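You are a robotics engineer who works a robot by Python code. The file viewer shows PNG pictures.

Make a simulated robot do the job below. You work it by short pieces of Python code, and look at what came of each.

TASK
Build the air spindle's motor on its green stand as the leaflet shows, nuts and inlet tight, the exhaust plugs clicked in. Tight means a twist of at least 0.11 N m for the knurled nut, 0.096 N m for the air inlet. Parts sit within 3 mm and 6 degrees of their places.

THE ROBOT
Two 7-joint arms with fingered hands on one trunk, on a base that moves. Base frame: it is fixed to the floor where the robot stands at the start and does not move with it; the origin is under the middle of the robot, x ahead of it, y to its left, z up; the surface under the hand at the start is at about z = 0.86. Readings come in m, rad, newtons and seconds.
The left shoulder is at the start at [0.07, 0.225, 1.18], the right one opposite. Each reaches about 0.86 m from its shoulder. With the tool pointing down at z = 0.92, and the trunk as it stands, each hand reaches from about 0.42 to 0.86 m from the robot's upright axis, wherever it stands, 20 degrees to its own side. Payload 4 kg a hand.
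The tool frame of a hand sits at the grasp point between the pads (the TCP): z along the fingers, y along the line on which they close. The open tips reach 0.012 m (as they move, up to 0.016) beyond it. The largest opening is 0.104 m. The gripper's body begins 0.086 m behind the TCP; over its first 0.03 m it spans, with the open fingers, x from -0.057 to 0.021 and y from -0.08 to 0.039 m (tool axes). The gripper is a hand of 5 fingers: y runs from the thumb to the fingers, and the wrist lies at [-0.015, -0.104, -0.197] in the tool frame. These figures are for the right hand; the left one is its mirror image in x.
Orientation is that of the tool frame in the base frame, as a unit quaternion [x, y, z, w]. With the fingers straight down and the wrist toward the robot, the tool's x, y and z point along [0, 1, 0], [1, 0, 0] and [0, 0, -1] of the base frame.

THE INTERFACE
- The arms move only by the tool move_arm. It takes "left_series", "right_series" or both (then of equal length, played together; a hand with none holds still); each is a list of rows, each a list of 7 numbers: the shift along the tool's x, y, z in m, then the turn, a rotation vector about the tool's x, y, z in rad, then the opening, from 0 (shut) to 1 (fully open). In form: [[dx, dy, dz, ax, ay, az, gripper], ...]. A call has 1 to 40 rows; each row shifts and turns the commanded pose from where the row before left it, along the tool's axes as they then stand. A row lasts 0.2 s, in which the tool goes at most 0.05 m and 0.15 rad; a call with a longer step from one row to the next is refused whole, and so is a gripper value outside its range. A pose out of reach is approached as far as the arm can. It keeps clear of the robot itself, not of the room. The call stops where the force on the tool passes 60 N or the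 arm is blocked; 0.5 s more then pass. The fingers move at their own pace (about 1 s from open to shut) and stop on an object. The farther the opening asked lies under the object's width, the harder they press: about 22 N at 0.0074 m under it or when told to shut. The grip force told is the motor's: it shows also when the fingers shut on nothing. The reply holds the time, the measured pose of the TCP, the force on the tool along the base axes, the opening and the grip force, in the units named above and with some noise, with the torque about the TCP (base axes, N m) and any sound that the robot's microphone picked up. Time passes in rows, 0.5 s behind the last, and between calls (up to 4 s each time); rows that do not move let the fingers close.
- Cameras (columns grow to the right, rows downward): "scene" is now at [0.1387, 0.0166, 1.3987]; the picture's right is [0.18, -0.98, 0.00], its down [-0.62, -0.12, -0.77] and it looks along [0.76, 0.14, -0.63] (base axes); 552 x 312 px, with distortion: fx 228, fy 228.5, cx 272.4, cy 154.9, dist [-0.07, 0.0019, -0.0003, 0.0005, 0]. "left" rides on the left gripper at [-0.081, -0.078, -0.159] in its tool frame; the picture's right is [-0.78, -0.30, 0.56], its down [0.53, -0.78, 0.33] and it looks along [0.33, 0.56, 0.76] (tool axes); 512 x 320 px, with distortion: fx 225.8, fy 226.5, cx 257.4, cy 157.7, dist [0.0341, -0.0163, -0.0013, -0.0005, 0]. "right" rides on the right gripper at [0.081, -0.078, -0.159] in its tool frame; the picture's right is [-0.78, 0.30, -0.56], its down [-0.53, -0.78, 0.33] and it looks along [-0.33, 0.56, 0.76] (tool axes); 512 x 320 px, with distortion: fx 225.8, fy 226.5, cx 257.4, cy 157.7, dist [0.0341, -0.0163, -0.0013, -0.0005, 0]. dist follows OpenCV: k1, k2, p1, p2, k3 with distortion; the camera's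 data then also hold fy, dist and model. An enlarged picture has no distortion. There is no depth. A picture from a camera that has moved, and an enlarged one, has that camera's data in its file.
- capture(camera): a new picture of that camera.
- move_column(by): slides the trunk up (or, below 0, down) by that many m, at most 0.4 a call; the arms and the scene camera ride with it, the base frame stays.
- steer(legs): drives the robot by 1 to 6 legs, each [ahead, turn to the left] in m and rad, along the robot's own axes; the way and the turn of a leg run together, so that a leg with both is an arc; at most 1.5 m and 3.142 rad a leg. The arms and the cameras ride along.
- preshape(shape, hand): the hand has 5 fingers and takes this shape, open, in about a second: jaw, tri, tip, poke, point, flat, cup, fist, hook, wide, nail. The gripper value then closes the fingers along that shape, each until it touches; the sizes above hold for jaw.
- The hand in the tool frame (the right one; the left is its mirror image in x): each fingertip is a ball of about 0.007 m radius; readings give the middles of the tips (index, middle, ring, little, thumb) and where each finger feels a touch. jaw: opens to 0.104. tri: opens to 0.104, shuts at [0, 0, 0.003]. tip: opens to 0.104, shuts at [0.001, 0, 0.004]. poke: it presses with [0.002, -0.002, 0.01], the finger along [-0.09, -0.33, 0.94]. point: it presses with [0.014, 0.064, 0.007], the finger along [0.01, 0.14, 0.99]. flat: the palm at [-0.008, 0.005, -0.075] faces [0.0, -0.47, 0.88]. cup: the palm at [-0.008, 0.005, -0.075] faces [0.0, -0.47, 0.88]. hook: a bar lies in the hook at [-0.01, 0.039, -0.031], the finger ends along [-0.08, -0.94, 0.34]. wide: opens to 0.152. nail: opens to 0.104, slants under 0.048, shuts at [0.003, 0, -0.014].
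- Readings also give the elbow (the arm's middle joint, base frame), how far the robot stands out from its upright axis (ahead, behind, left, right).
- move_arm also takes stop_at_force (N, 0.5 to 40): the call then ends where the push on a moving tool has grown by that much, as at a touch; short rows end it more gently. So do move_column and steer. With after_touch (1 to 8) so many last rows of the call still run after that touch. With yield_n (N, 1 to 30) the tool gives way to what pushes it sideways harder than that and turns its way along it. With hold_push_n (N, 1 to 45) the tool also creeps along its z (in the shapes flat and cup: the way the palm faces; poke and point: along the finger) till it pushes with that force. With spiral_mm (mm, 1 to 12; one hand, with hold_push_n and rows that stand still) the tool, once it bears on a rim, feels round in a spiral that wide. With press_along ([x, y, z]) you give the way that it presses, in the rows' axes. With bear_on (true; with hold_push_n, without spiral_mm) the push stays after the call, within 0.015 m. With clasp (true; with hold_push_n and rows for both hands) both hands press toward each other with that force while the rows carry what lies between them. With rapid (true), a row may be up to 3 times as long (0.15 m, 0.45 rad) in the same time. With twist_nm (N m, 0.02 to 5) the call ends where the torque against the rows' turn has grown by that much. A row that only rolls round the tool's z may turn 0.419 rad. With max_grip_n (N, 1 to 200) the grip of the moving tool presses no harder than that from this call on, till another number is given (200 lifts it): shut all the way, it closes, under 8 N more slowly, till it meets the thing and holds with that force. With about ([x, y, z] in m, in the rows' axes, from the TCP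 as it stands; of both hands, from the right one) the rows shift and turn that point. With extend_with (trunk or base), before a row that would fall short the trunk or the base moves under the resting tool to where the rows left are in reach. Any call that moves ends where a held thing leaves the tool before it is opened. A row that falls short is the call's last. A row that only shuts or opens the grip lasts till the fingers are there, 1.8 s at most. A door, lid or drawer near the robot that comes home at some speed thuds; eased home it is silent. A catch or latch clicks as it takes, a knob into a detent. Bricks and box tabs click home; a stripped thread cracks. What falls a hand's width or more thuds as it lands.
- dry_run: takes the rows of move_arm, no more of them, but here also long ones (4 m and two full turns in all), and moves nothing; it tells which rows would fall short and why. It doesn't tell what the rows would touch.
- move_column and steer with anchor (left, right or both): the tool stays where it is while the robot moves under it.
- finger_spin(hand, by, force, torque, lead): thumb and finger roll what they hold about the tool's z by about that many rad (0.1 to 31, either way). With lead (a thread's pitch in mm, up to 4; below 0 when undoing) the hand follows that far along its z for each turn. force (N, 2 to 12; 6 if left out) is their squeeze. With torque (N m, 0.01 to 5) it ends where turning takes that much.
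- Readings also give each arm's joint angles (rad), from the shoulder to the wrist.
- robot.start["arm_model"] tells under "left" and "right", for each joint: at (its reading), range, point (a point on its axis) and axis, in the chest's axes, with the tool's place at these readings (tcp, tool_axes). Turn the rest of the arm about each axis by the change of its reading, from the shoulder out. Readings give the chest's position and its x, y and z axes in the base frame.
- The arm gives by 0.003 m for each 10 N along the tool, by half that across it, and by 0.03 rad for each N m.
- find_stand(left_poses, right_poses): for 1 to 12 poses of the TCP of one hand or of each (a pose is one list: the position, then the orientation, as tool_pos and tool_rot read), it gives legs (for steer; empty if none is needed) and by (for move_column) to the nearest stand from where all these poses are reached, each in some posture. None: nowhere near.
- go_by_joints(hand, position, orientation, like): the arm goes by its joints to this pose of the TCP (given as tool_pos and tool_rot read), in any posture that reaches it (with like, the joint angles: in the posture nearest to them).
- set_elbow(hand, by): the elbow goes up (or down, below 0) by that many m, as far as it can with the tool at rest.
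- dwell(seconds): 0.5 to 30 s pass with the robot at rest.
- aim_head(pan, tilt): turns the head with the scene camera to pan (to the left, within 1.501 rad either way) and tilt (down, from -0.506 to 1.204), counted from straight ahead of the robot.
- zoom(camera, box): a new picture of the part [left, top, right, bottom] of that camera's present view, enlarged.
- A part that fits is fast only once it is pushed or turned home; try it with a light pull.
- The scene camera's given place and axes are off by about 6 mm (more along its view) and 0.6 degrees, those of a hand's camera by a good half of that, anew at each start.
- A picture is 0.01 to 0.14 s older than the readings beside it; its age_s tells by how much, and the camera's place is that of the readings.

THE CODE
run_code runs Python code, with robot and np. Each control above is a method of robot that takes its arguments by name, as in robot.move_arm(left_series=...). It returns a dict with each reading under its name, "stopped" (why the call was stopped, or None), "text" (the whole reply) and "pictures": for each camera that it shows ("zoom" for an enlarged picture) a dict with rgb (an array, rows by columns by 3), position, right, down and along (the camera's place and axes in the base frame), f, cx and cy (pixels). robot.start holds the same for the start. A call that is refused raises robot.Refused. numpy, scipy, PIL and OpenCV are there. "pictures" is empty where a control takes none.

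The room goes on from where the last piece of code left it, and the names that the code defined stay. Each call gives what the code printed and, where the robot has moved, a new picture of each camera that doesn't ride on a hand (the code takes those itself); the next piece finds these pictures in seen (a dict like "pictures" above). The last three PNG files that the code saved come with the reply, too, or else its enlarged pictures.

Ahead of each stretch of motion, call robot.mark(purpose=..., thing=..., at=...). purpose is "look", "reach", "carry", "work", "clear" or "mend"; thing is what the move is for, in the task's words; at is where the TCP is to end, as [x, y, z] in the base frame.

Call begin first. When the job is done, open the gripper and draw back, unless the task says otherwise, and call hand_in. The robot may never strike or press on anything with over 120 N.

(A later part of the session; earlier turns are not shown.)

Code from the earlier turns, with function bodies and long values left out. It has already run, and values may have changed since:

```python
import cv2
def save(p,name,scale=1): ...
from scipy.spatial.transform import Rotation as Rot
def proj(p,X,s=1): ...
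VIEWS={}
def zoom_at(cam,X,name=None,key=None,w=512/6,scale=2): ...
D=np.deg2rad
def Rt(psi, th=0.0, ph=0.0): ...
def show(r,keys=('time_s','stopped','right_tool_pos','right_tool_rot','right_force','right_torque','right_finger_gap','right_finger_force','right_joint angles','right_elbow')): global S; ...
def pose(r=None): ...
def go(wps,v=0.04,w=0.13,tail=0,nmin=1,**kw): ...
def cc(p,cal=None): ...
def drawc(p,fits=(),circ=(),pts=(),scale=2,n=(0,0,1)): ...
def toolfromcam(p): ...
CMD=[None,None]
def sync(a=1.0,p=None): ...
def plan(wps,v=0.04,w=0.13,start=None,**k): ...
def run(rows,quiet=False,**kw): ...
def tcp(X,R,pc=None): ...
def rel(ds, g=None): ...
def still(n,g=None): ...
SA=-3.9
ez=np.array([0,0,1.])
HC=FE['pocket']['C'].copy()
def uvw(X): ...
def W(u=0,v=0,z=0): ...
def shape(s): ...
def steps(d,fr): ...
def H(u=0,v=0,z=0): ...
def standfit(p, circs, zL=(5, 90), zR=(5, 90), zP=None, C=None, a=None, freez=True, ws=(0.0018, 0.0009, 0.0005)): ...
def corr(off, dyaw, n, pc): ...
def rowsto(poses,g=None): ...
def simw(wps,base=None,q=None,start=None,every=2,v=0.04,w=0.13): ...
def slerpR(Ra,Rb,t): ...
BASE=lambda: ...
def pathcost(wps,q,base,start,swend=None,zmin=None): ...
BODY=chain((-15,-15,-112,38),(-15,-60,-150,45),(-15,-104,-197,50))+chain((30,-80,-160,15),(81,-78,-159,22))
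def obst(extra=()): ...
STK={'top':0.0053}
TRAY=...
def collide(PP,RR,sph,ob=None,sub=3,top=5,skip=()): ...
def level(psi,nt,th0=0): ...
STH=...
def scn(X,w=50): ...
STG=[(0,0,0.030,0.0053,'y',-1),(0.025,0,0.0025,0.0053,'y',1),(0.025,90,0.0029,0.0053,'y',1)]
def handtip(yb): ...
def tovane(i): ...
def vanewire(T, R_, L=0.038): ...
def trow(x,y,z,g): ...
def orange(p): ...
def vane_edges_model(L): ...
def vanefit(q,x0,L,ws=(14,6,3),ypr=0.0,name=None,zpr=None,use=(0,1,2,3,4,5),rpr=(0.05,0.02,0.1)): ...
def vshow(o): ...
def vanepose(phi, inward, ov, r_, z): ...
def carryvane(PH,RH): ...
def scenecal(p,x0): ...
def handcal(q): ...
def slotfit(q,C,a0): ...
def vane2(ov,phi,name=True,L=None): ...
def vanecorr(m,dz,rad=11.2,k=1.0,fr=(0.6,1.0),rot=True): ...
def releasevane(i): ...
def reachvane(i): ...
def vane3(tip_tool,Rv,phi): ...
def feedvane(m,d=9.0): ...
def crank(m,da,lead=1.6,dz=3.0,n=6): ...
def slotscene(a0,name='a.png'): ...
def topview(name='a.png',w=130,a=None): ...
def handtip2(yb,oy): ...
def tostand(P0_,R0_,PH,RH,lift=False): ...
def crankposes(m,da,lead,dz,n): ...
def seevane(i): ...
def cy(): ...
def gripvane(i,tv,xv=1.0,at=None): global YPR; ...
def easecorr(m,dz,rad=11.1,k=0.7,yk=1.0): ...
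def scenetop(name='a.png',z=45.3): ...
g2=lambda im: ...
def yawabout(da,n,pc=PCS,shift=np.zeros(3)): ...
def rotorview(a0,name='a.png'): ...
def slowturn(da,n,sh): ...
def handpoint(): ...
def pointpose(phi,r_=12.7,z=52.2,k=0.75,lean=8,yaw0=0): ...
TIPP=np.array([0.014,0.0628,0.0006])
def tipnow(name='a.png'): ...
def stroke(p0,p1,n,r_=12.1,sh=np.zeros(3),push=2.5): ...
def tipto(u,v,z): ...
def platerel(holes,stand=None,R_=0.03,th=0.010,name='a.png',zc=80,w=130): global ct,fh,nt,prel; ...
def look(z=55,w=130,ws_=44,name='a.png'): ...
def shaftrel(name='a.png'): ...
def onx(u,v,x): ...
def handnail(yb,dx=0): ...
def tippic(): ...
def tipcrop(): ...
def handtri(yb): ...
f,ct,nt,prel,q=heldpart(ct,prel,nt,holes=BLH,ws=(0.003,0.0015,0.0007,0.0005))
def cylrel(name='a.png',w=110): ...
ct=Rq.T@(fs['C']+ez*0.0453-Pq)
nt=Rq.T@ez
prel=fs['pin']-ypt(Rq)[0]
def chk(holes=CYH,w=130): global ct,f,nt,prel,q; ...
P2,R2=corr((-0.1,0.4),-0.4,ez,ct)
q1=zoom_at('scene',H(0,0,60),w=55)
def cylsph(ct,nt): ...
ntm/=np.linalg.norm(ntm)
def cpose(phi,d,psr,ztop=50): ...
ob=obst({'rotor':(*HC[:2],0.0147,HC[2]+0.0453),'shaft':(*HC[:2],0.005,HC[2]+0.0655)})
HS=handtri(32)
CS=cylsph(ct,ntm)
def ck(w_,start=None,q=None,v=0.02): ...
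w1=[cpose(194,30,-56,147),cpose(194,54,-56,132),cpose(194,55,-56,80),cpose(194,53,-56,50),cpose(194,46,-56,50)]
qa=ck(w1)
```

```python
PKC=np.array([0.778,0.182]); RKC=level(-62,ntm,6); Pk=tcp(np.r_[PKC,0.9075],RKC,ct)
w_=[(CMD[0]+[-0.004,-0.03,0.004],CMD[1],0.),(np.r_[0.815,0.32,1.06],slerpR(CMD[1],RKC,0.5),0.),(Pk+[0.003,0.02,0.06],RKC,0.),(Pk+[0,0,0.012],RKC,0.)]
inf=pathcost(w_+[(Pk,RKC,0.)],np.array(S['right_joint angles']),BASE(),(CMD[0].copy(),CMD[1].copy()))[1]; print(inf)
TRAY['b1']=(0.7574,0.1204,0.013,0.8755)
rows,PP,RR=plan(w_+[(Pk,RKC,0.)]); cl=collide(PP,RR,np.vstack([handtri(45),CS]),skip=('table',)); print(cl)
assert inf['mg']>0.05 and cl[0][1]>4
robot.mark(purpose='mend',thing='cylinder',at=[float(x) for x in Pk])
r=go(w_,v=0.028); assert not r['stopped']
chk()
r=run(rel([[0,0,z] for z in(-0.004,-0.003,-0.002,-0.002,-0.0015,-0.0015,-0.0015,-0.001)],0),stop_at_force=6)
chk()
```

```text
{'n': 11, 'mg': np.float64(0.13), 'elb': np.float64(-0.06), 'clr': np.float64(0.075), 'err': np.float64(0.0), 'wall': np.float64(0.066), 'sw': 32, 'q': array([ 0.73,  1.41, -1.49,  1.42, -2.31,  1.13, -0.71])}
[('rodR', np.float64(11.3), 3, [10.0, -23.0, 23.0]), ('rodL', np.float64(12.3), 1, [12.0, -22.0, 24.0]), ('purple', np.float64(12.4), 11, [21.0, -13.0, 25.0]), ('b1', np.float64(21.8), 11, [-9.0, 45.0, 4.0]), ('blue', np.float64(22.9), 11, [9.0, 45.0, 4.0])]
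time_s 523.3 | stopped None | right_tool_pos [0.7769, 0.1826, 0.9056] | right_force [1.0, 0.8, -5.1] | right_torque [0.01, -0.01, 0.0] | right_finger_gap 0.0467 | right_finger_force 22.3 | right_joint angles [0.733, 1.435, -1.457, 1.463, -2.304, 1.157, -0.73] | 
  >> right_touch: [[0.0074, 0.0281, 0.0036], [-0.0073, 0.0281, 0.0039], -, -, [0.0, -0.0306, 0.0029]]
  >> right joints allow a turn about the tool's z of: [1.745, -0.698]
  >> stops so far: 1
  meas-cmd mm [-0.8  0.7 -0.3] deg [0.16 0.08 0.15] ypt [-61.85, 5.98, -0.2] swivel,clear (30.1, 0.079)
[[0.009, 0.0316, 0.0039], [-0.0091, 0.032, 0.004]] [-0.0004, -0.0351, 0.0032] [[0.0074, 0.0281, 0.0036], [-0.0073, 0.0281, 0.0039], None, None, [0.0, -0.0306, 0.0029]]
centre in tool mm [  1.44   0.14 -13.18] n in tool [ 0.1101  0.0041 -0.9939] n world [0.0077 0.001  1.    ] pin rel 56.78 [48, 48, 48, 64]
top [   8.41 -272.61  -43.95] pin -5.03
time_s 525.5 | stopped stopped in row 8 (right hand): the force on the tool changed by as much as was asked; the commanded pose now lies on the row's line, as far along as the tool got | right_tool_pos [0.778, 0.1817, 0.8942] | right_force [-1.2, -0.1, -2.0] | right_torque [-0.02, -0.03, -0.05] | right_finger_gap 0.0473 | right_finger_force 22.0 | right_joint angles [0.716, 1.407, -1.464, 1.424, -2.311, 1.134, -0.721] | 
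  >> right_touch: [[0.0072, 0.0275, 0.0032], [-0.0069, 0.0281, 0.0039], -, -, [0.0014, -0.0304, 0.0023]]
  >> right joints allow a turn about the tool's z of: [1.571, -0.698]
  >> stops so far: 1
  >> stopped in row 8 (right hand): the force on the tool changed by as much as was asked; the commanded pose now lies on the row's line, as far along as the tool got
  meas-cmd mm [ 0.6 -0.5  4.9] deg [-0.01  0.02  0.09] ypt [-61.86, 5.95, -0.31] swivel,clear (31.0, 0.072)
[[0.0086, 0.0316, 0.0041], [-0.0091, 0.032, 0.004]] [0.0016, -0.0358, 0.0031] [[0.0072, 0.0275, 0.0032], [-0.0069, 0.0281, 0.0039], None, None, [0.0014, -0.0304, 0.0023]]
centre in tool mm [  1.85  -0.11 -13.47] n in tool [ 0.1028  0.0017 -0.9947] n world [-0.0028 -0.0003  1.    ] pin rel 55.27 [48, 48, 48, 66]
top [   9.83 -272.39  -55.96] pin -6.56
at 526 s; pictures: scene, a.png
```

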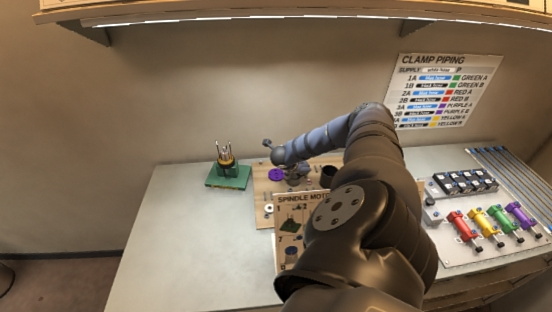

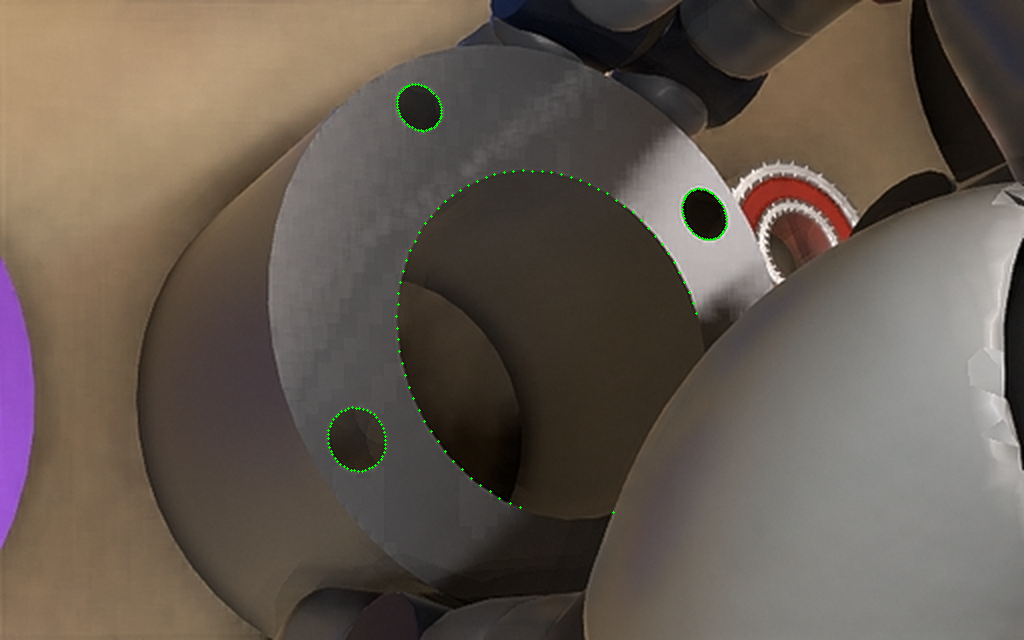

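```python
PLC={'C':f['C'].copy(),'pin':f['pin'],'P':pose()[0].copy(),'R':pose()[1].copy(),'ct':ct.copy()}
TRAY['cyl']=(f['C'][0],f['C'][1],0.030,0.9075)
q1=zoom_at('scene',H(0,0,35),w=30); VIEWS['31_bare']=q1; save({'rgb':g2(q1['rgb'])},'b.png',2)
def fpose(phi,r_,z,psr,ph=-12):
    R=Rt(SA+psr,0,ph); return H(r_*np.cos(D(phi)),r_*np.sin(D(phi)),z)-R@TIPP,R,0.104
ob=obst({'rotor':(*HC[:2],0.0147,HC[2]+0.0453),'shaft':(*HC[:2],0.005,HC[2]+0.0655)})
wa=[(CMD[0]+[0,0,0.045],CMD[1],0.072),(CMD[0]+[-0.005,0.03,0.11],Rot.from_rotvec([0,0,D(10)]).as_matrix()@CMD[1],0.072)]
oo=simw(wa,every=4); qa=oo[-1][0]
for ph in(-12,-6):
  for psr in(5,-10):
    wb=[fpose(235,110,70,(psr-35)/2,ph/2),fpose(200,50,35,psr,ph),fpose(198,32,18,psr,ph),fpose(198,22.5,18,psr,ph),fpose(190,32,18,psr,ph),fpose(160,32,18,-15,ph),fpose(128,31,18,-25,ph),fpose(126,22.5,18,-25,ph)]
    rows,PP,RR=plan(wb,0.01,start=wa[-1][:2]); print(ph,psr,collide(PP,RR,handpoint(),ob=ob,top=4)); print(pathcost(wb,qa,BASE(),wa[-1][:2])[1])
```

```text
0 [0.777 0.182 0.914]   q [ 0.74  1.44 -1.45  1.47 -2.3   1.18 -0.74] sw 29 clr 0.081 err 0.0000 elbow [0.54 0.09 1.31]
3 [0.772 0.212 1.004]   q [ 0.84  1.6  -1.36  1.72 -2.3   1.29 -0.92] sw 22 clr 0.114 err 0.0000 elbow [0.52 0.06 1.35]
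-12 5 [('rotor', np.float64(0.7), 40, [14.0, 63.0, 0.0]), ('rodL', np.float64(5.3), 40, [14.0, 63.0, 0.0]), ('housing', np.float64(6.3), 31, [14.0, 63.0, 0.0]), ('shaft', np.float64(10.4), 40, [14.0, 63.0, 0.0])]
{'n': 16, 'mg': np.float64(0.1), 'elb': np.float64(-0.048), 'clr': np.float64(0.048), 'err': np.float64(0.0), 'wall': np.float64(0.142), 'sw': -6, 'q': array([ 1.05,  0.73, -1.32,  1.11, -2.64,  1.7 , -1.09])}
-12 -10 [('rotor', np.float64(0.7), 40, [14.0, 63.0, 0.0]), ('rodL', np.float64(5.3), 40, [14.0, 63.0, 0.0]), ('housing', np.float64(6.3), 32, [14.0, 63.0, 0.0]), ('shaft', np.float64(10.4), 40, [14.0, 63.0, 0.0])]
{'n': 12, 'mg': np.float64(0.16), 'elb': np.float64(-0.048), 'clr': np.float64(0.053), 'err': np.float64(0.0), 'wall': np.float64(0.142), 'sw': -5, 'q': array([ 1.06,  0.73, -1.35,  1.11, -2.62,  1.69, -1.08])}
-6 5 [('rotor', np.float64(0.7), 40, [14.0, 63.0, 0.0]), ('rodL', np.float64(5.3), 40, [14.0, 63.0, 0.0]), ('housing', np.float64(6.3), 30, [14.0, 63.0, 0.0]), ('shaft', np.float64(10.4), 40, [14.0, 63.0, 0.0])]
{'n': 16, 'mg': np.float64(0.23), 'elb': np.float64(-0.06), 'clr': np.float64(0.06), 'err': np.float64(0.0), 'wall': np.float64(0.14), 'sw': -7, 'q': array([ 1.06,  0.77, -1.29,  1.14, -2.55,  1.66, -1.12])}
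-6 -10 [('rotor', np.float64(0.7), 40, [14.0, 63.0, 0.0]), ('rodL', np.float64(5.3), 40, [14.0, 63.0, 0.0]), ('housing', np.float64(6.3), 32, [14.0, 63.0, 0.0]), ('shaft', np.float64(10.4), 40, [14.0, 63.0, 0.0])]
{'n': 12, 'mg': np.float64(0.2), 'elb': np.float64(-0.061), 'clr': np.float64(0.062), 'err': np.float64(0.0), 'wall': np.float64(0.14), 'sw': -6, 'q': array([ 1.07,  0.78, -1.32,  1.14, -2.53,  1.66, -1.11])}
at 526 s; pictures: b.png
```

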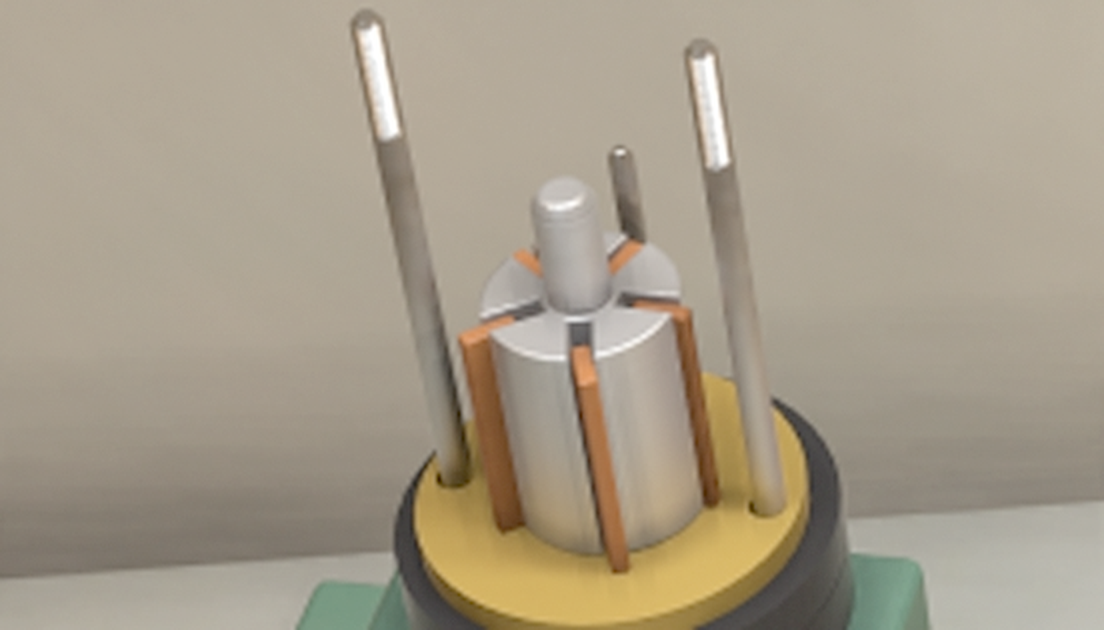

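```python
PH=-8
robot.mark(purpose='mend',thing='vane',at=[float(x) for x in fpose(198,22.5,18,-5,PH)[0]])
r=run([trow(0,0,0,72)]); sync(0.7)
wa=[(CMD[0]+[0,0,0.045],CMD[1],0.072),(CMD[0]+[-0.005,0.03,0.11],Rot.from_rotvec([0,0,D(10)]).as_matrix()@CMD[1],0.072)]
r=go(wa); assert not r['stopped']
shape('point')
wb=[fpose(235,110,65,-22,PH/2),fpose(201,54,32,-5,PH),fpose(198,36,20,-5,PH)]
rows,PP,RR=plan(wb,0.035); cl=collide(PP,RR,handpoint(),ob=ob,top=3); print(cl)
inf=pathcost(wb,np.array(S['right_joint angles']),BASE(),(CMD[0].copy(),CMD[1].copy()))[1]; print(inf)
assert cl[0][1]>4 and inf['mg']>0.05 and inf['clr']>0.04
r=go(wb,v=0.035,tail=1)
q=zoom_at('right',H(-8,0,30),w=100); save({'rgb':g2(q['rgb'])},'a.png',2)
q1=zoom_at('scene',H(0,0,35),w=45); save({'rgb':g2(q1['rgb'])},'b.png',2)
```

```text
time_s 527.6 | stopped None | right_tool_pos [0.7777, 0.1814, 0.8933] | right_force [0.5, 0.0, -1.1] | right_torque [0.02, 0.04, 0.04] | right_finger_gap 0.0734 | right_finger_force 0.0 | right_joint angles [0.714, 1.403, -1.464, 1.419, -2.311, 1.131, -0.721] | 
  >> right_mean force: [-0.01, 0.05, -0.21]
  >> right joints allow a turn about the tool's z of: [1.571, -0.698]
  >> stops so far: 1
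  meas-cmd mm [ 0.3 -0.8 -0.9] deg [ 0.13 -0.06  0.09] ypt [-61.86, 6.09, -0.23] swivel,clear (31.1, 0.072)
time_s 528.9 | stopped None | right_tool_pos [0.7731, 0.2114, 1.0036] | right_force [0.2, 0.1, 0.9] | right_torque [-0.01, -0.01, -0.01] | right_finger_gap 0.0734 | right_finger_force 0.0 | right_joint angles [0.817, 1.604, -1.337, 1.717, -2.307, 1.279, -0.918] | 
  >> right joints allow a turn about the tool's z of: [6.283, -2.793]
  >> stops so far: 1
  meas-cmd mm [ 0.5 -0.2  0. ] deg [-0.08 -0.19  0.07] ypt [-51.81, 6.16, -0.43] swivel,clear (22.2, 0.113)
time_s 530.5 | stopped None | right_tool_pos [0.773, 0.211, 1.0031] | right_force [-0.5, 0.9, -0.2] | right_finger_gap 0.0 | 
  >> stops so far: 1
[[0.0138, 0.0645, -0.0014], [-0.0102, -0.0084, -0.0522], [-0.025, -0.01, -0.0584], [-0.0363, -0.0097, -0.0622], [0.019, 0.0341, -0.0265]]
[('housing', np.float64(8.3), 10, [14.0, 63.0, 0.0]), ('rotor', np.float64(14.2), 10, [14.0, 63.0, 0.0]), ('shaft', np.float64(23.9), 10, [14.0, 63.0, 0.0])]
{'n': 10, 'mg': np.float64(0.21), 'elb': np.float64(-0.05), 'clr': np.float64(0.062), 'err': np.float64(0.0), 'wall': np.float64(0.141), 'sw': 2, 'q': array([ 0.97,  1.05, -1.36,  1.6 , -2.63,  1.54, -1.17])}
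time_s 533.1 | stopped None | right_tool_pos [0.75, 0.4559, 0.974] | right_force [-0.5, 0.4, -0.5] | right_torque [-0.02, 0.0, -0.03] | right_finger_gap 0.0961 | right_finger_force 0.2 | right_joint angles [0.997, 1.047, -1.393, 1.604, -2.621, 1.538, -1.161] | 
  >> right joints allow a turn about the tool's z of: [5.236, -1.396]
  >> stops so far: 1
  meas-cmd mm [-1.6  1.1 -1.9] deg [-0.07 -0.09  0.  ] ypt [-22.55, -0.04, -8.11] swivel,clear (2.2, 0.062)
at 533 s; pictures: scene, a.png, b.png
```

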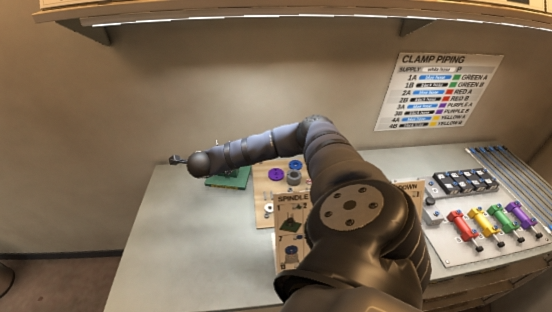

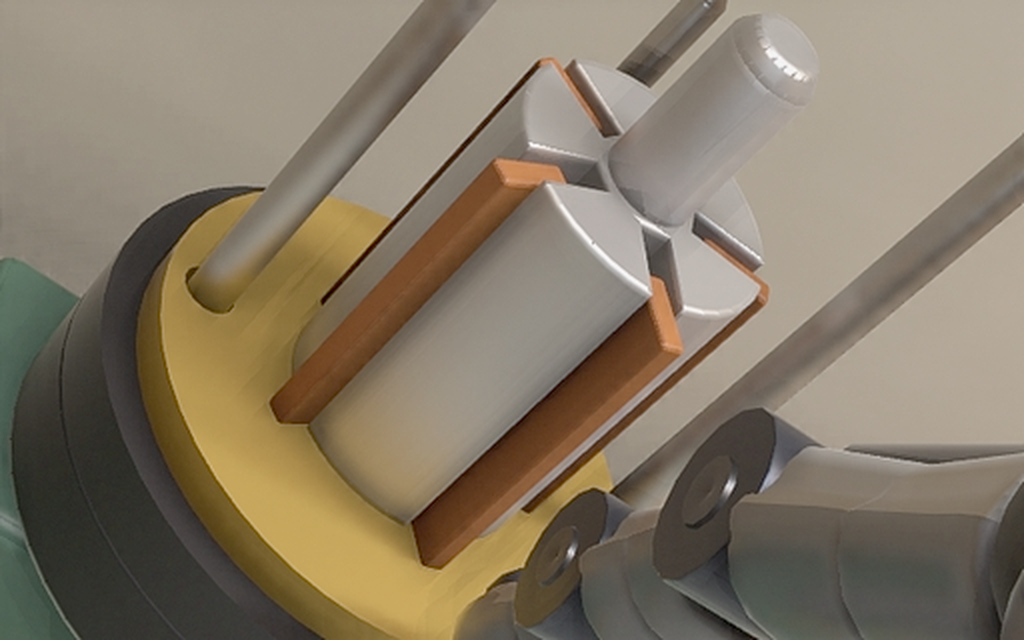

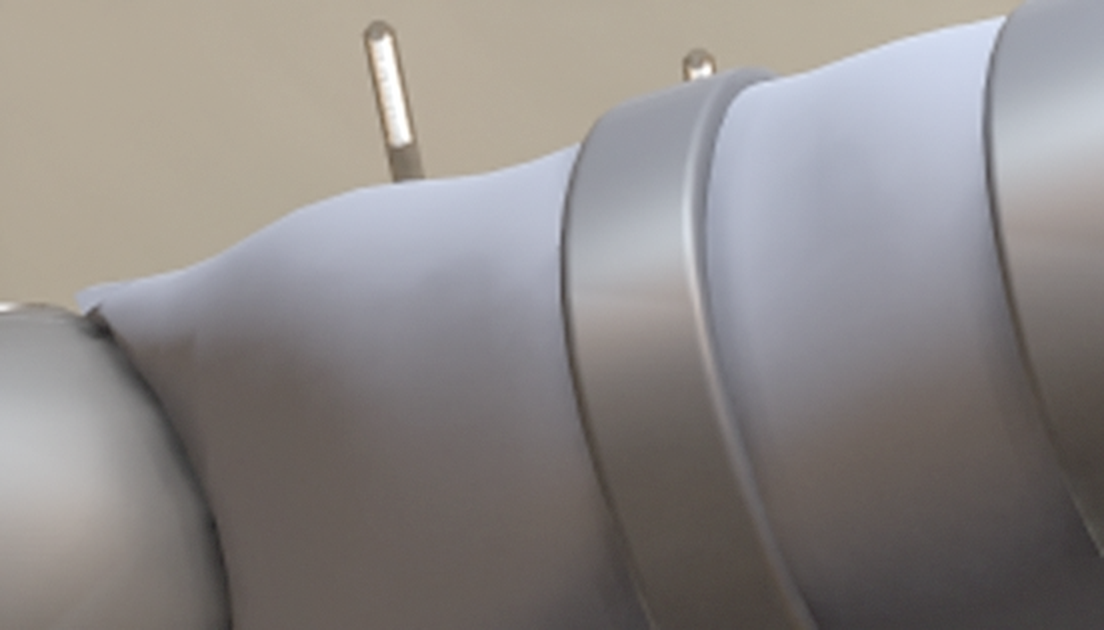

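```python
VOFF={54:1.3,126:3.8,198:4.8,270:2.0,342:0}
def vlook(name='a.png',w=112,ctr=None):
    global fsv
    q=zoom_at('right',H(-12,0,24) if ctr is None else ctr,w=w)
    fsv=standfit(q,[(5.3,0.030,'y',-1,(70,210))],zL=(12,70),zR=(45,80),ws=(0.003,0.0015,0.0007,0.0005),freez=False)
    Pq,Rq=toolfromcam(q); tp=np.array(S['right_fingertips'][0]); X=Pq+Rq@tp; t=uvw(X-fsv['C'])*1e3
    print('stand',(uvw(fsv['C']-HC)*1e3).round(2),round(fsv['a'],2),fsv['cnt'],fsv['med'],'tip',tp,t.round(2),'r %.2f phi %.1f'%(np.hypot(*t[:2]),np.rad2deg(np.arctan2(t[1],t[0]))%360))
    im=drawc({**q,'rgb':g2(np.asarray(q['rgb']))},[fsv],circ=[(fsv['C']+ez*0.0453,0.0147),(fsv['C']+ez*0.0058,0.0147)],pts=[X]); qq=cc(q)
    for a_ in(126,198,270,54):
        for o_,col in((0,(0,255,0)),(2,(255,255,0)),(4,(255,0,0))):
            for z in(5.4,44.3):
                e=[fsv['C']+W((14.7+o_)*np.cos(D(a_))-s*np.sin(D(a_)),(14.7+o_)*np.sin(D(a_))+s*np.cos(D(a_)),z) for s in(-1.55,1.55)]
                if z<10 and a_==54: continue
                u=[tuple(int(round(x)) for x in proj(qq,X_,2)) for X_ in e]; cv2.line(im,u[0],u[1],col,1)
    save({'rgb':im},name,1.5); return t,q
t,q=vlook()
```

```text
stand [-1.64  0.42  0.  ] -17.0 [98, 65, 54, 0] [-0.09, -0.09, -0.22, None] tip [ 0.0143  0.0621 -0.0004] [-36.   -11.1   19.44] r 37.67 phi 197.1
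at 533 s; pictures: a.png
```

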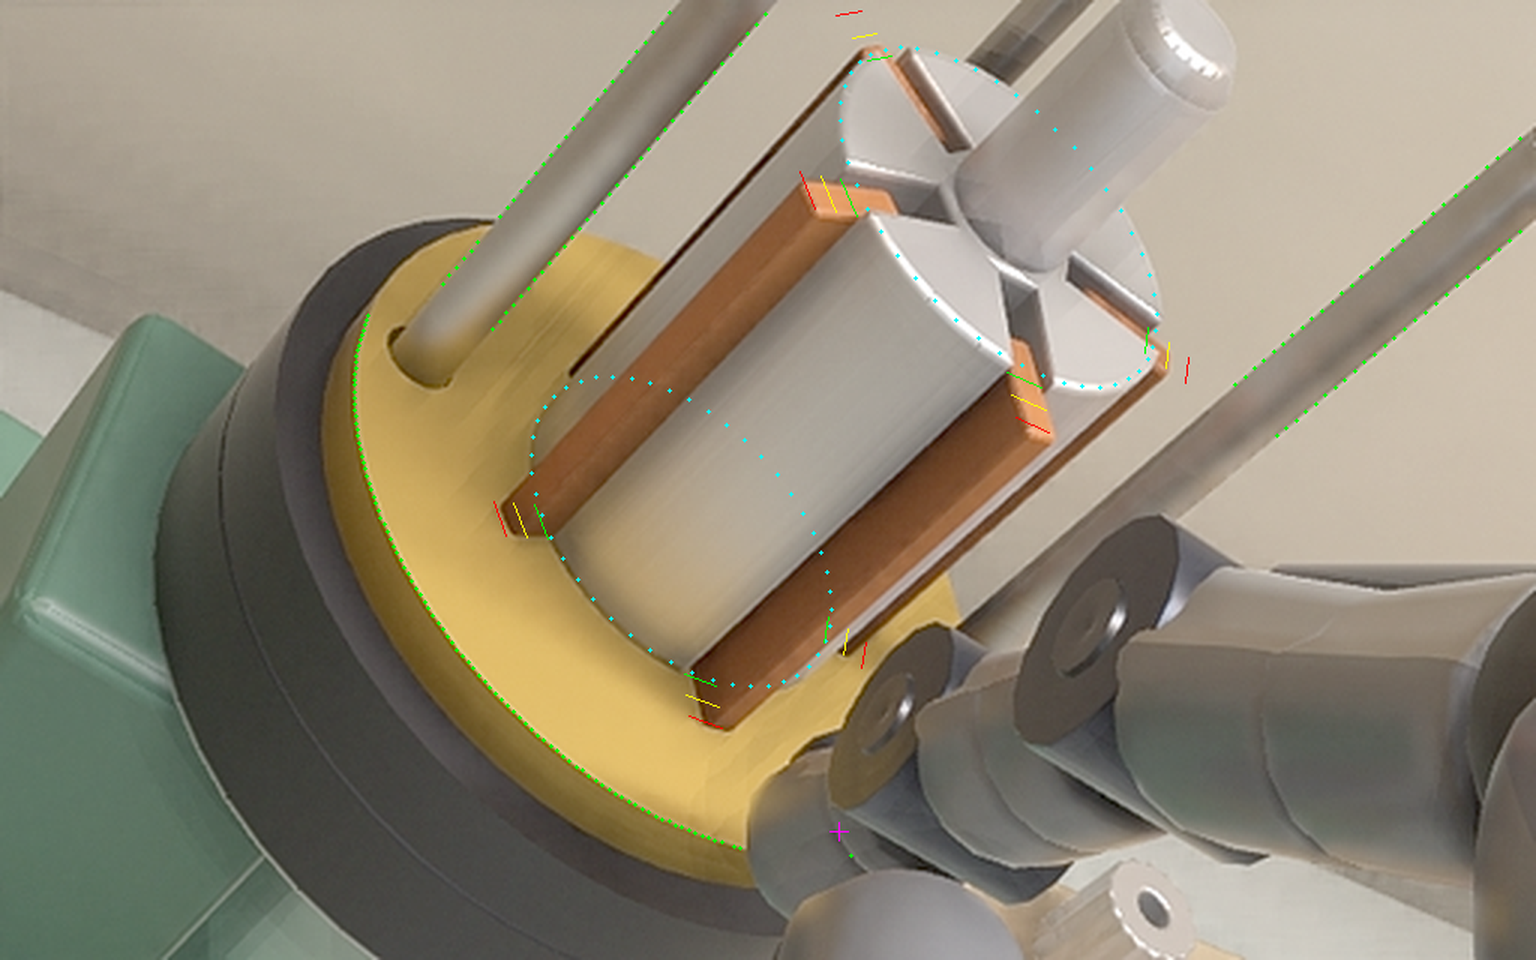

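```python
def tipto(t,phi,r_,z,n=4,gain=1.0,**kw):
    d=(np.array([r_*np.cos(D(phi)),r_*np.sin(D(phi)),z])-t)*gain
    fr=np.linspace(2,1,n); fr/=fr.sum()
    return run(rel(steps(W(*d),fr),0.104)+still(1,0.104),stop_at_force=2.5,**kw)
r=tipto(t,198.5,25.5,18.3,5)
t,q=vlook()
```

```text
time_s 534.6 | stopped None | right_tool_pos [0.7637, 0.4532, 0.972] | right_force [-0.1, -0.8, -0.2] | right_torque [0.03, 0.0, -0.02] | right_finger_gap 0.0961 | right_finger_force 0.1 | right_joint angles [1.0, 1.045, -1.391, 1.564, -2.618, 1.506, -1.185] | 
  >> right joints allow a turn about the tool's z of: [1.92, -1.396]
  >> stops so far: 1
  meas-cmd mm [ 0.5 -1.3 -2.1] deg [-0.05 -0.06  0.  ] ypt [-22.55, -0.04, -8.11] swivel,clear (2.5, 0.065)
stand [-1.77  1.22  0.  ] -16.69 [97, 64, 50, 0] [-0.11, -0.05, -0.28, None] tip [ 0.0143  0.0621 -0.0004] [-23.16  -9.56  17.72] r 25.06 phi 202.4
at 535 s; pictures: scene, a.png
```

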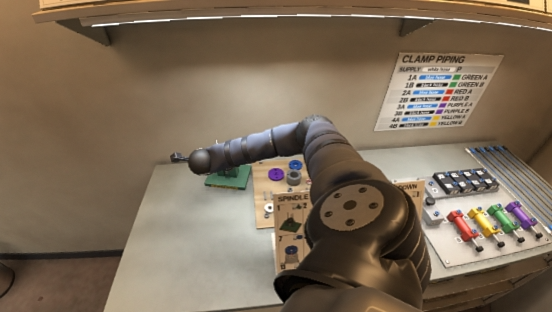

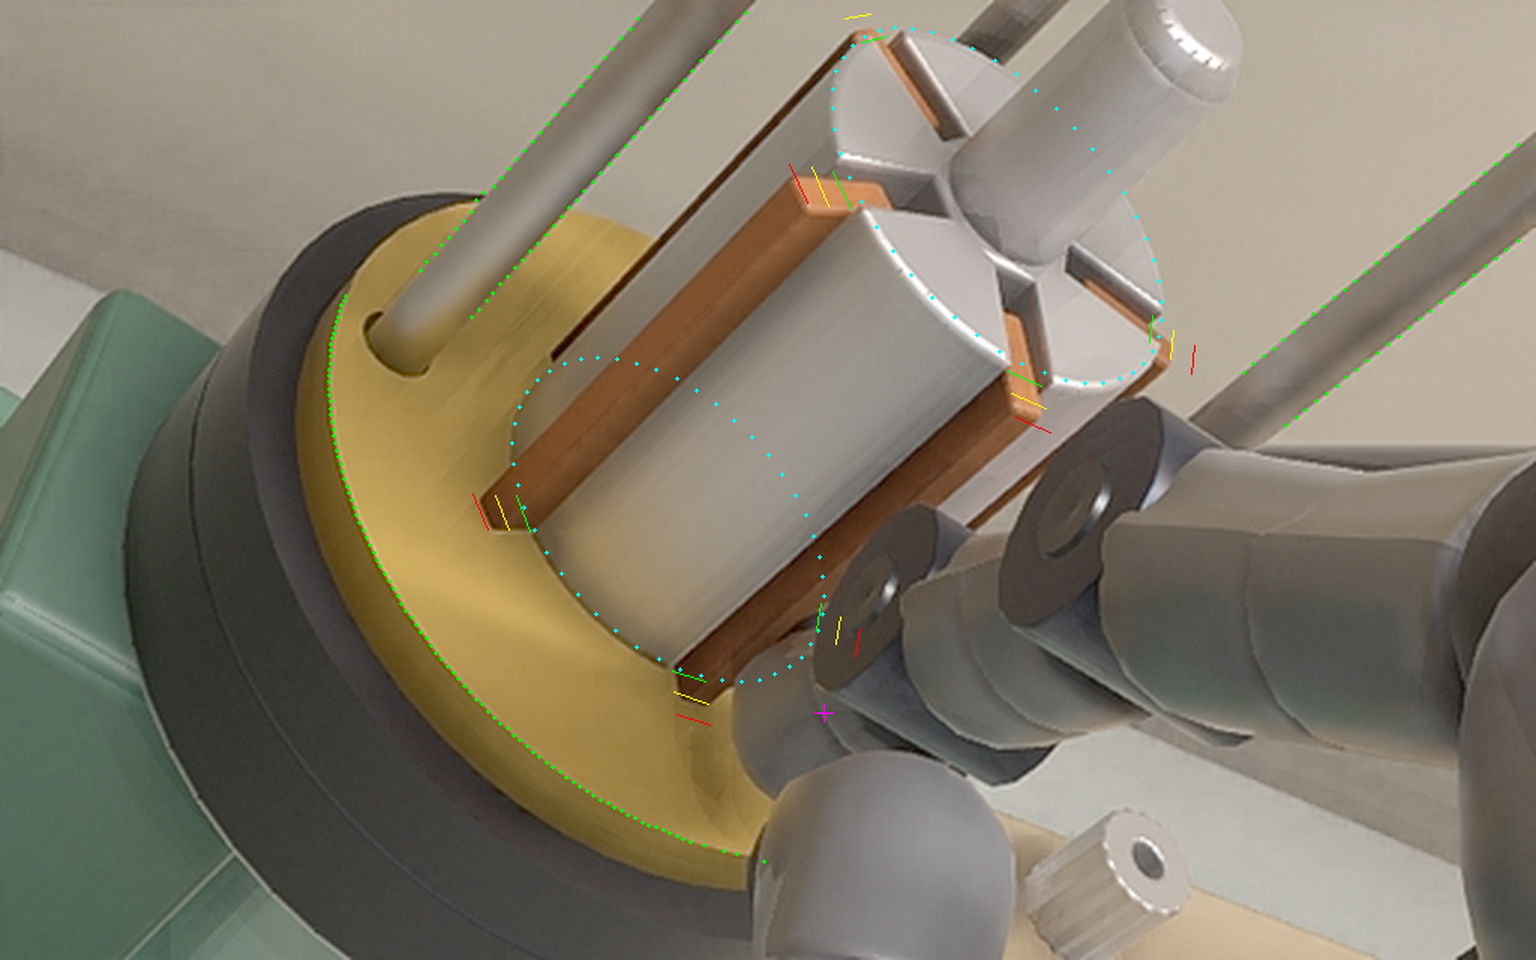

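```python
r=tipto(t,200,23.4,17.9,2)
t,q=vlook()
```

```text
time_s 535.5 | stopped None | right_tool_pos [0.7642, 0.4557, 0.9736] | right_force [0.2, 0.4, 0.2] | right_torque [0.01, 0.02, -0.02] | right_finger_gap 0.0961 | right_finger_force 0.1 | right_joint angles [1.002, 1.038, -1.389, 1.552, -2.618, 1.503, -1.189] | 
  >> right joints allow a turn about the tool's z of: [1.92, -1.396]
  >> stops so far: 1
  meas-cmd mm [-0.6  0.1 -0.6] deg [-0.05 -0.06  0.  ] ypt [-22.55, -0.04, -8.11] swivel,clear (2.3, 0.066)
stand [-1.81 -0.07  0.  ] -17.49 [89, 64, 46, 0] [-0.08, -0.02, -0.22, None] tip [ 0.0143  0.0621 -0.0004] [-22.81  -7.13  18.45] r 23.90 phi 197.3
at 536 s; pictures: scene, a.png
```

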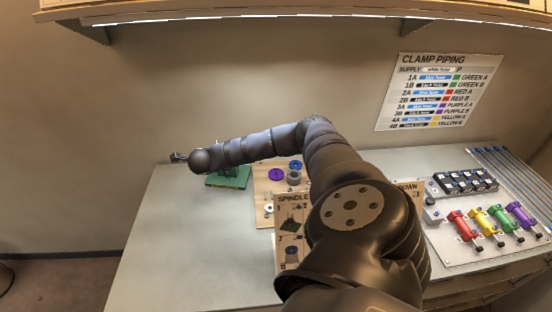

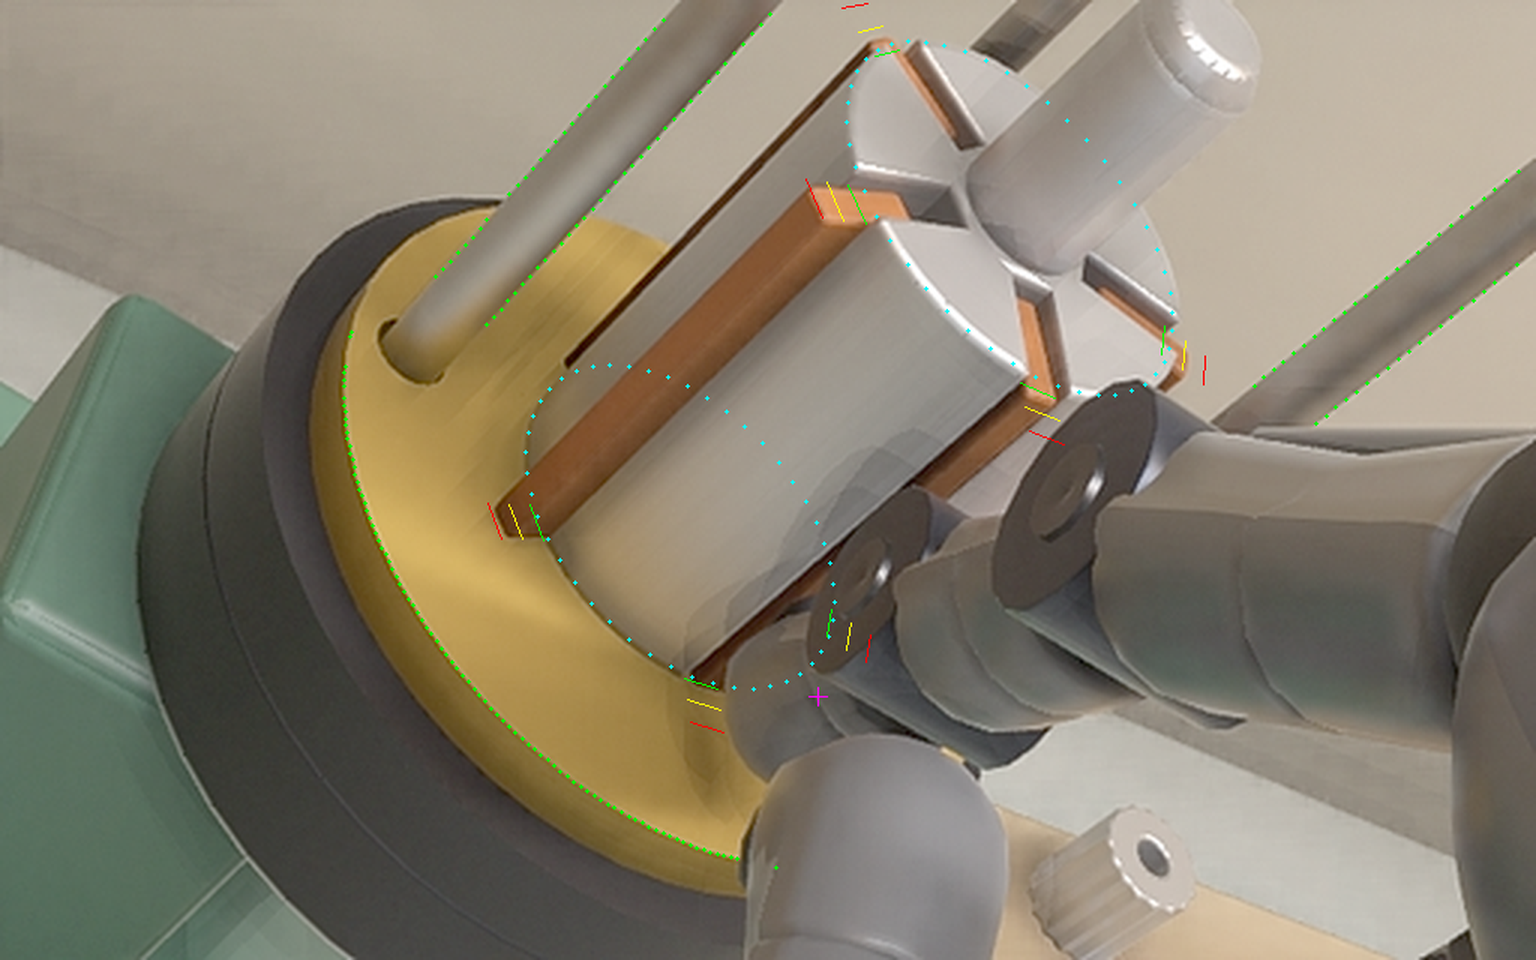

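```python
OFFV=t-uvw(CMD[0]+CMD[1]@TIPP-HC)*1e3; print('vision - commanded',OFFV)
def fp2(phi,r_,z,psr):
    P,R,g=fpose(phi,r_,z,psr,PH); return P-W(*OFFV)*0.5,R,g
wb=[fp2(196,31,18.5,-5),fp2(178,35,19,-12),fp2(152,35,19,-28),fp2(131,33,18.5,-42)]
rows,PP,RR=plan(wb+[fp2(129,24,18.3,-42)],0.01); cl=collide(PP,RR,handpoint(),ob=ob,top=3); print(cl)
inf=pathcost(wb,np.array(S['right_joint angles']),BASE(),(CMD[0].copy(),CMD[1].copy()))[1]; print(inf)
assert inf['mg']>0.05 and inf['clr']>0.04
r=go(wb,v=0.01,w=0.1,tail=1,stop_at_force=3)
t,q=vlook(ctr=H(-8,8,25))
```

```text
vision - commanded [-0.8907 -0.7748  0.0241]
[('rotor', np.float64(2.2), 11, [14.0, 63.0, 0.0]), ('rodL', np.float64(6.3), 11, [14.0, 63.0, 0.0]), ('housing', np.float64(6.6), 11, [14.0, 63.0, 0.0])]
{'n': 7, 'mg': np.float64(0.25), 'elb': np.float64(-0.131), 'clr': np.float64(0.056), 'err': np.float64(0.0), 'wall': np.float64(0.148), 'sw': -10, 'q': array([ 1.15,  0.52, -1.3 ,  0.71, -2.52,  1.74, -1.03])}
time_s 539.6 | stopped None | right_tool_pos [0.7943, 0.522, 0.9745] | right_force [0.6, 1.2, 0.1] | right_torque [0.04, 0.01, -0.01] | right_finger_gap 0.0961 | right_finger_force 0.1 | right_joint angles [1.185, 0.511, -1.41, 0.677, -2.429, 1.703, -1.014] | 
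  >> right joints allow a turn about the tool's z of: [0.175, -1.92]
  >> stops so far: 1
  meas-cmd mm [-0.   0.8  0.2] deg [-0.    0.16 -0.01] ypt [-59.55, -0.14, -7.92] swivel,clear (-4.5, 0.082)
stand [-0.61  0.29  0.  ] -17.52 [44, 109, 58, 0] [-0.17, 0.0, -0.0, None] tip [ 0.0143  0.0621 -0.0004] [-21.34  27.12  19.46] r 34.51 phi 128.2
at 540 s; pictures: scene, a.png
```

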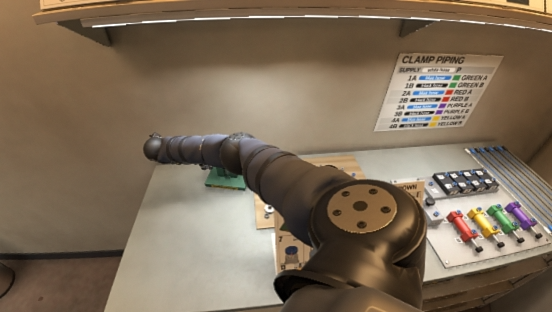

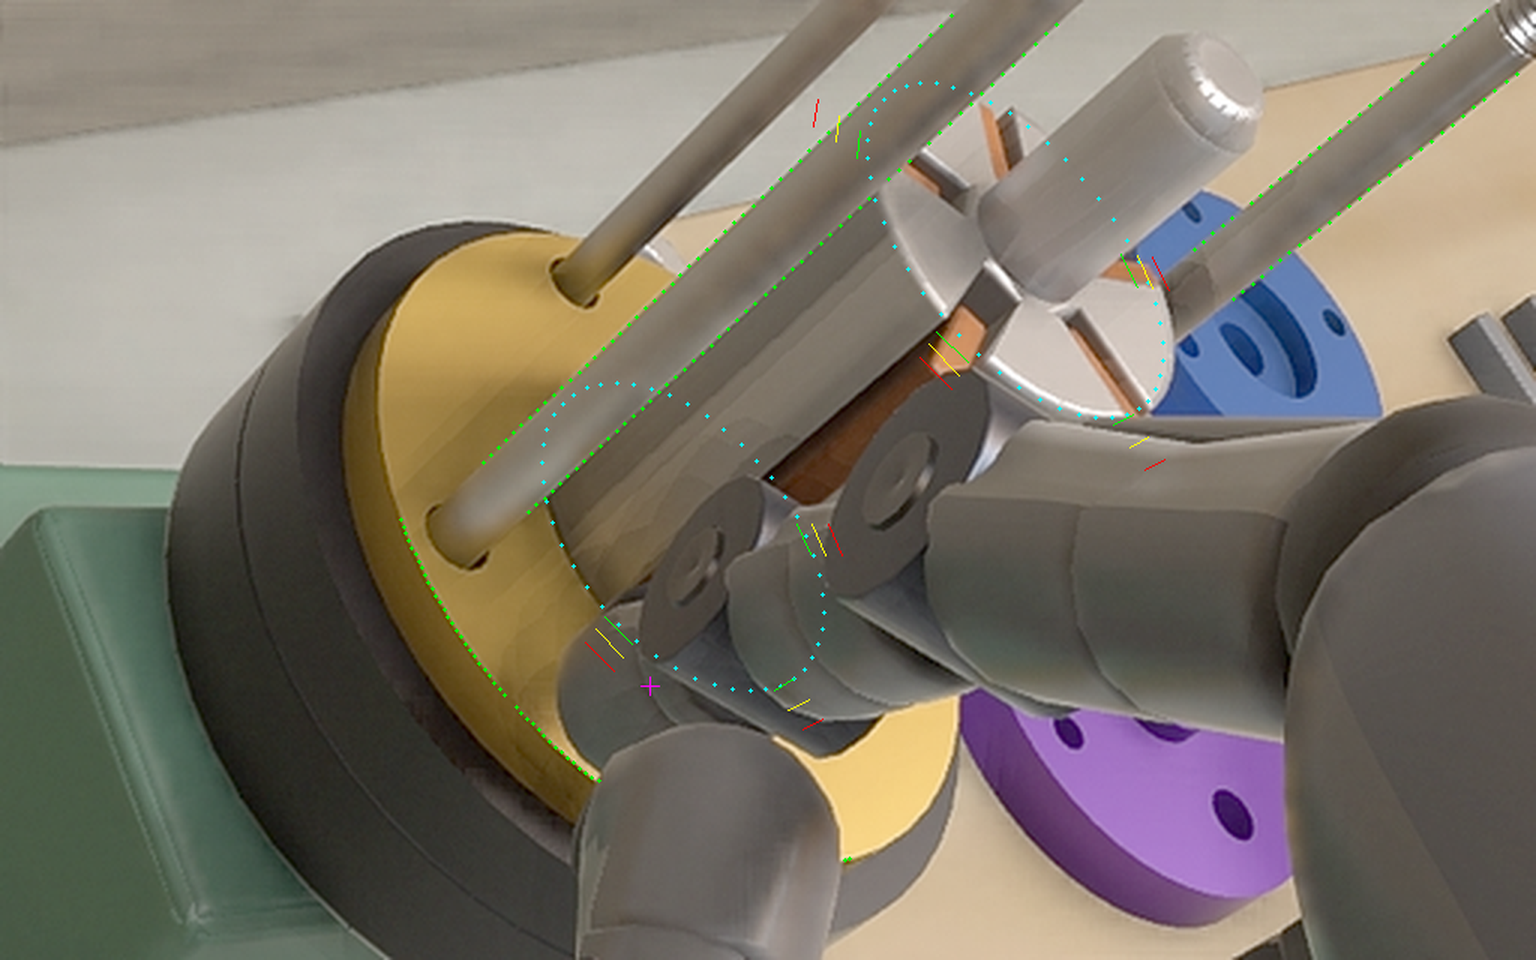

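```python
r=tipto(t,128,25.3,18.3,5)
t,q=vlook(ctr=H(-8,8,25))
```

```text
time_s 541.1 | stopped None | right_tool_pos [0.7982, 0.5125, 0.9736] | right_force [0.4, -0.1, -0.1] | right_torque [-0.01, 0.0, 0.01] | right_finger_gap 0.0961 | right_finger_force 0.1 | right_joint angles [1.178, 0.545, -1.412, 0.714, -2.426, 1.702, -1.009] | 
  >> right joints allow a turn about the tool's z of: [0.175, -1.92]
  >> stops so far: 1
  meas-cmd mm [ 0.6 -0.4  0.4] deg [0.13 0.03 0.14] ypt [-59.42, -0.0, -7.85] swivel,clear (-3.9, 0.078)
stand [-0.23  0.68  0.  ] -17.47 [72, 94, 54, 0] [-0.14, 0.02, 0.02, None] tip [ 0.0143  0.0621 -0.0004] [-14.71  17.92  17.83] r 23.19 phi 129.4
at 541 s; pictures: scene, a.png
```

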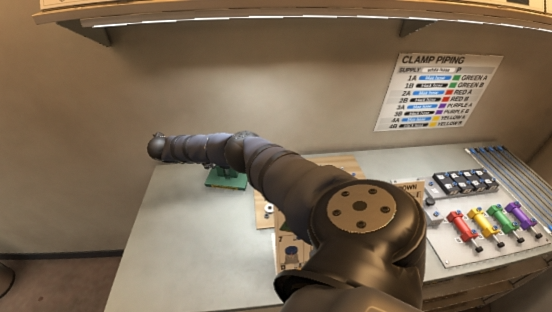

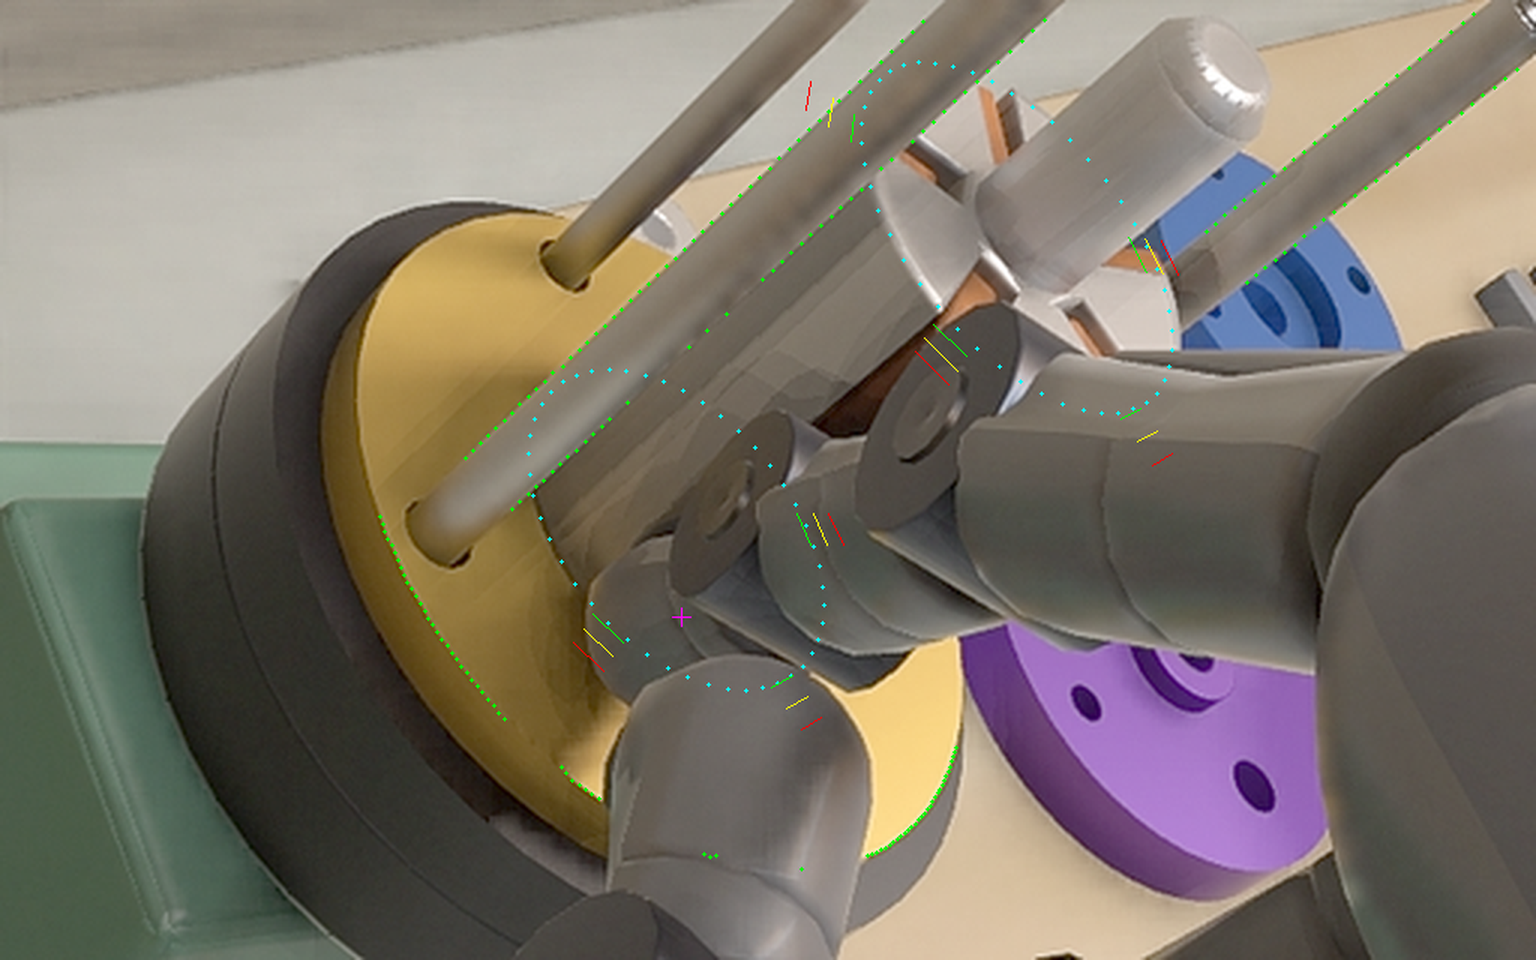

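```python
robot.mark(purpose='clear',thing='vane',at=[float(x) for x in fpose(160,60,60,-38,PH)[0]])
wb=[(CMD[0]+W(-6,8,0.5),CMD[1],0.104),fpose(150,52,40,-38,PH),fpose(172,62,62,-36,-4)]
rows,PP,RR=plan(wb,0.01); cl=collide(PP,RR,handpoint(),ob=ob,top=3); print(cl)
r=go(wb,v=0.02,w=0.1,tail=1)
t,q=vlook(ctr=H(0,0,30),w=86); VIEWS['32_vanes']=q
```

```text
[('rotor', np.float64(4.0), 1, [14.0, 63.0, 0.0]), ('housing', np.float64(5.7), 1, [14.0, 63.0, 0.0]), ('rodL', np.float64(7.7), 1, [14.0, 63.0, 0.0])]
time_s 542.8 | stopped None | right_tool_pos [0.7461, 0.5127, 1.021] | right_force [-0.4, -0.3, -0.8] | right_torque [0.0, -0.02, 0.0] | right_finger_gap 0.0961 | right_finger_force 0.0 | right_joint angles [1.239, 0.768, -1.464, 1.239, -2.302, 1.848, -0.881] | 
  >> right joints allow a turn about the tool's z of: [1.047, -1.92]
  >> stops so far: 1
  meas-cmd mm [ 0.  -0.2 -1.2] deg [ 0.05 -0.11  0.07] ypt [-53.5, 0.12, -4.02] swivel,clear (-1.7, 0.098)
stand [-2.13  0.82  0.  ] -17.32 [41, 108, 61, 0] [0.02, -0.01, -0.07, None] tip [ 0.0143  0.0621 -0.0004] [-60.27   7.5   62.26] r 60.73 phi 172.9
at 543 s; pictures: scene, a.png
```

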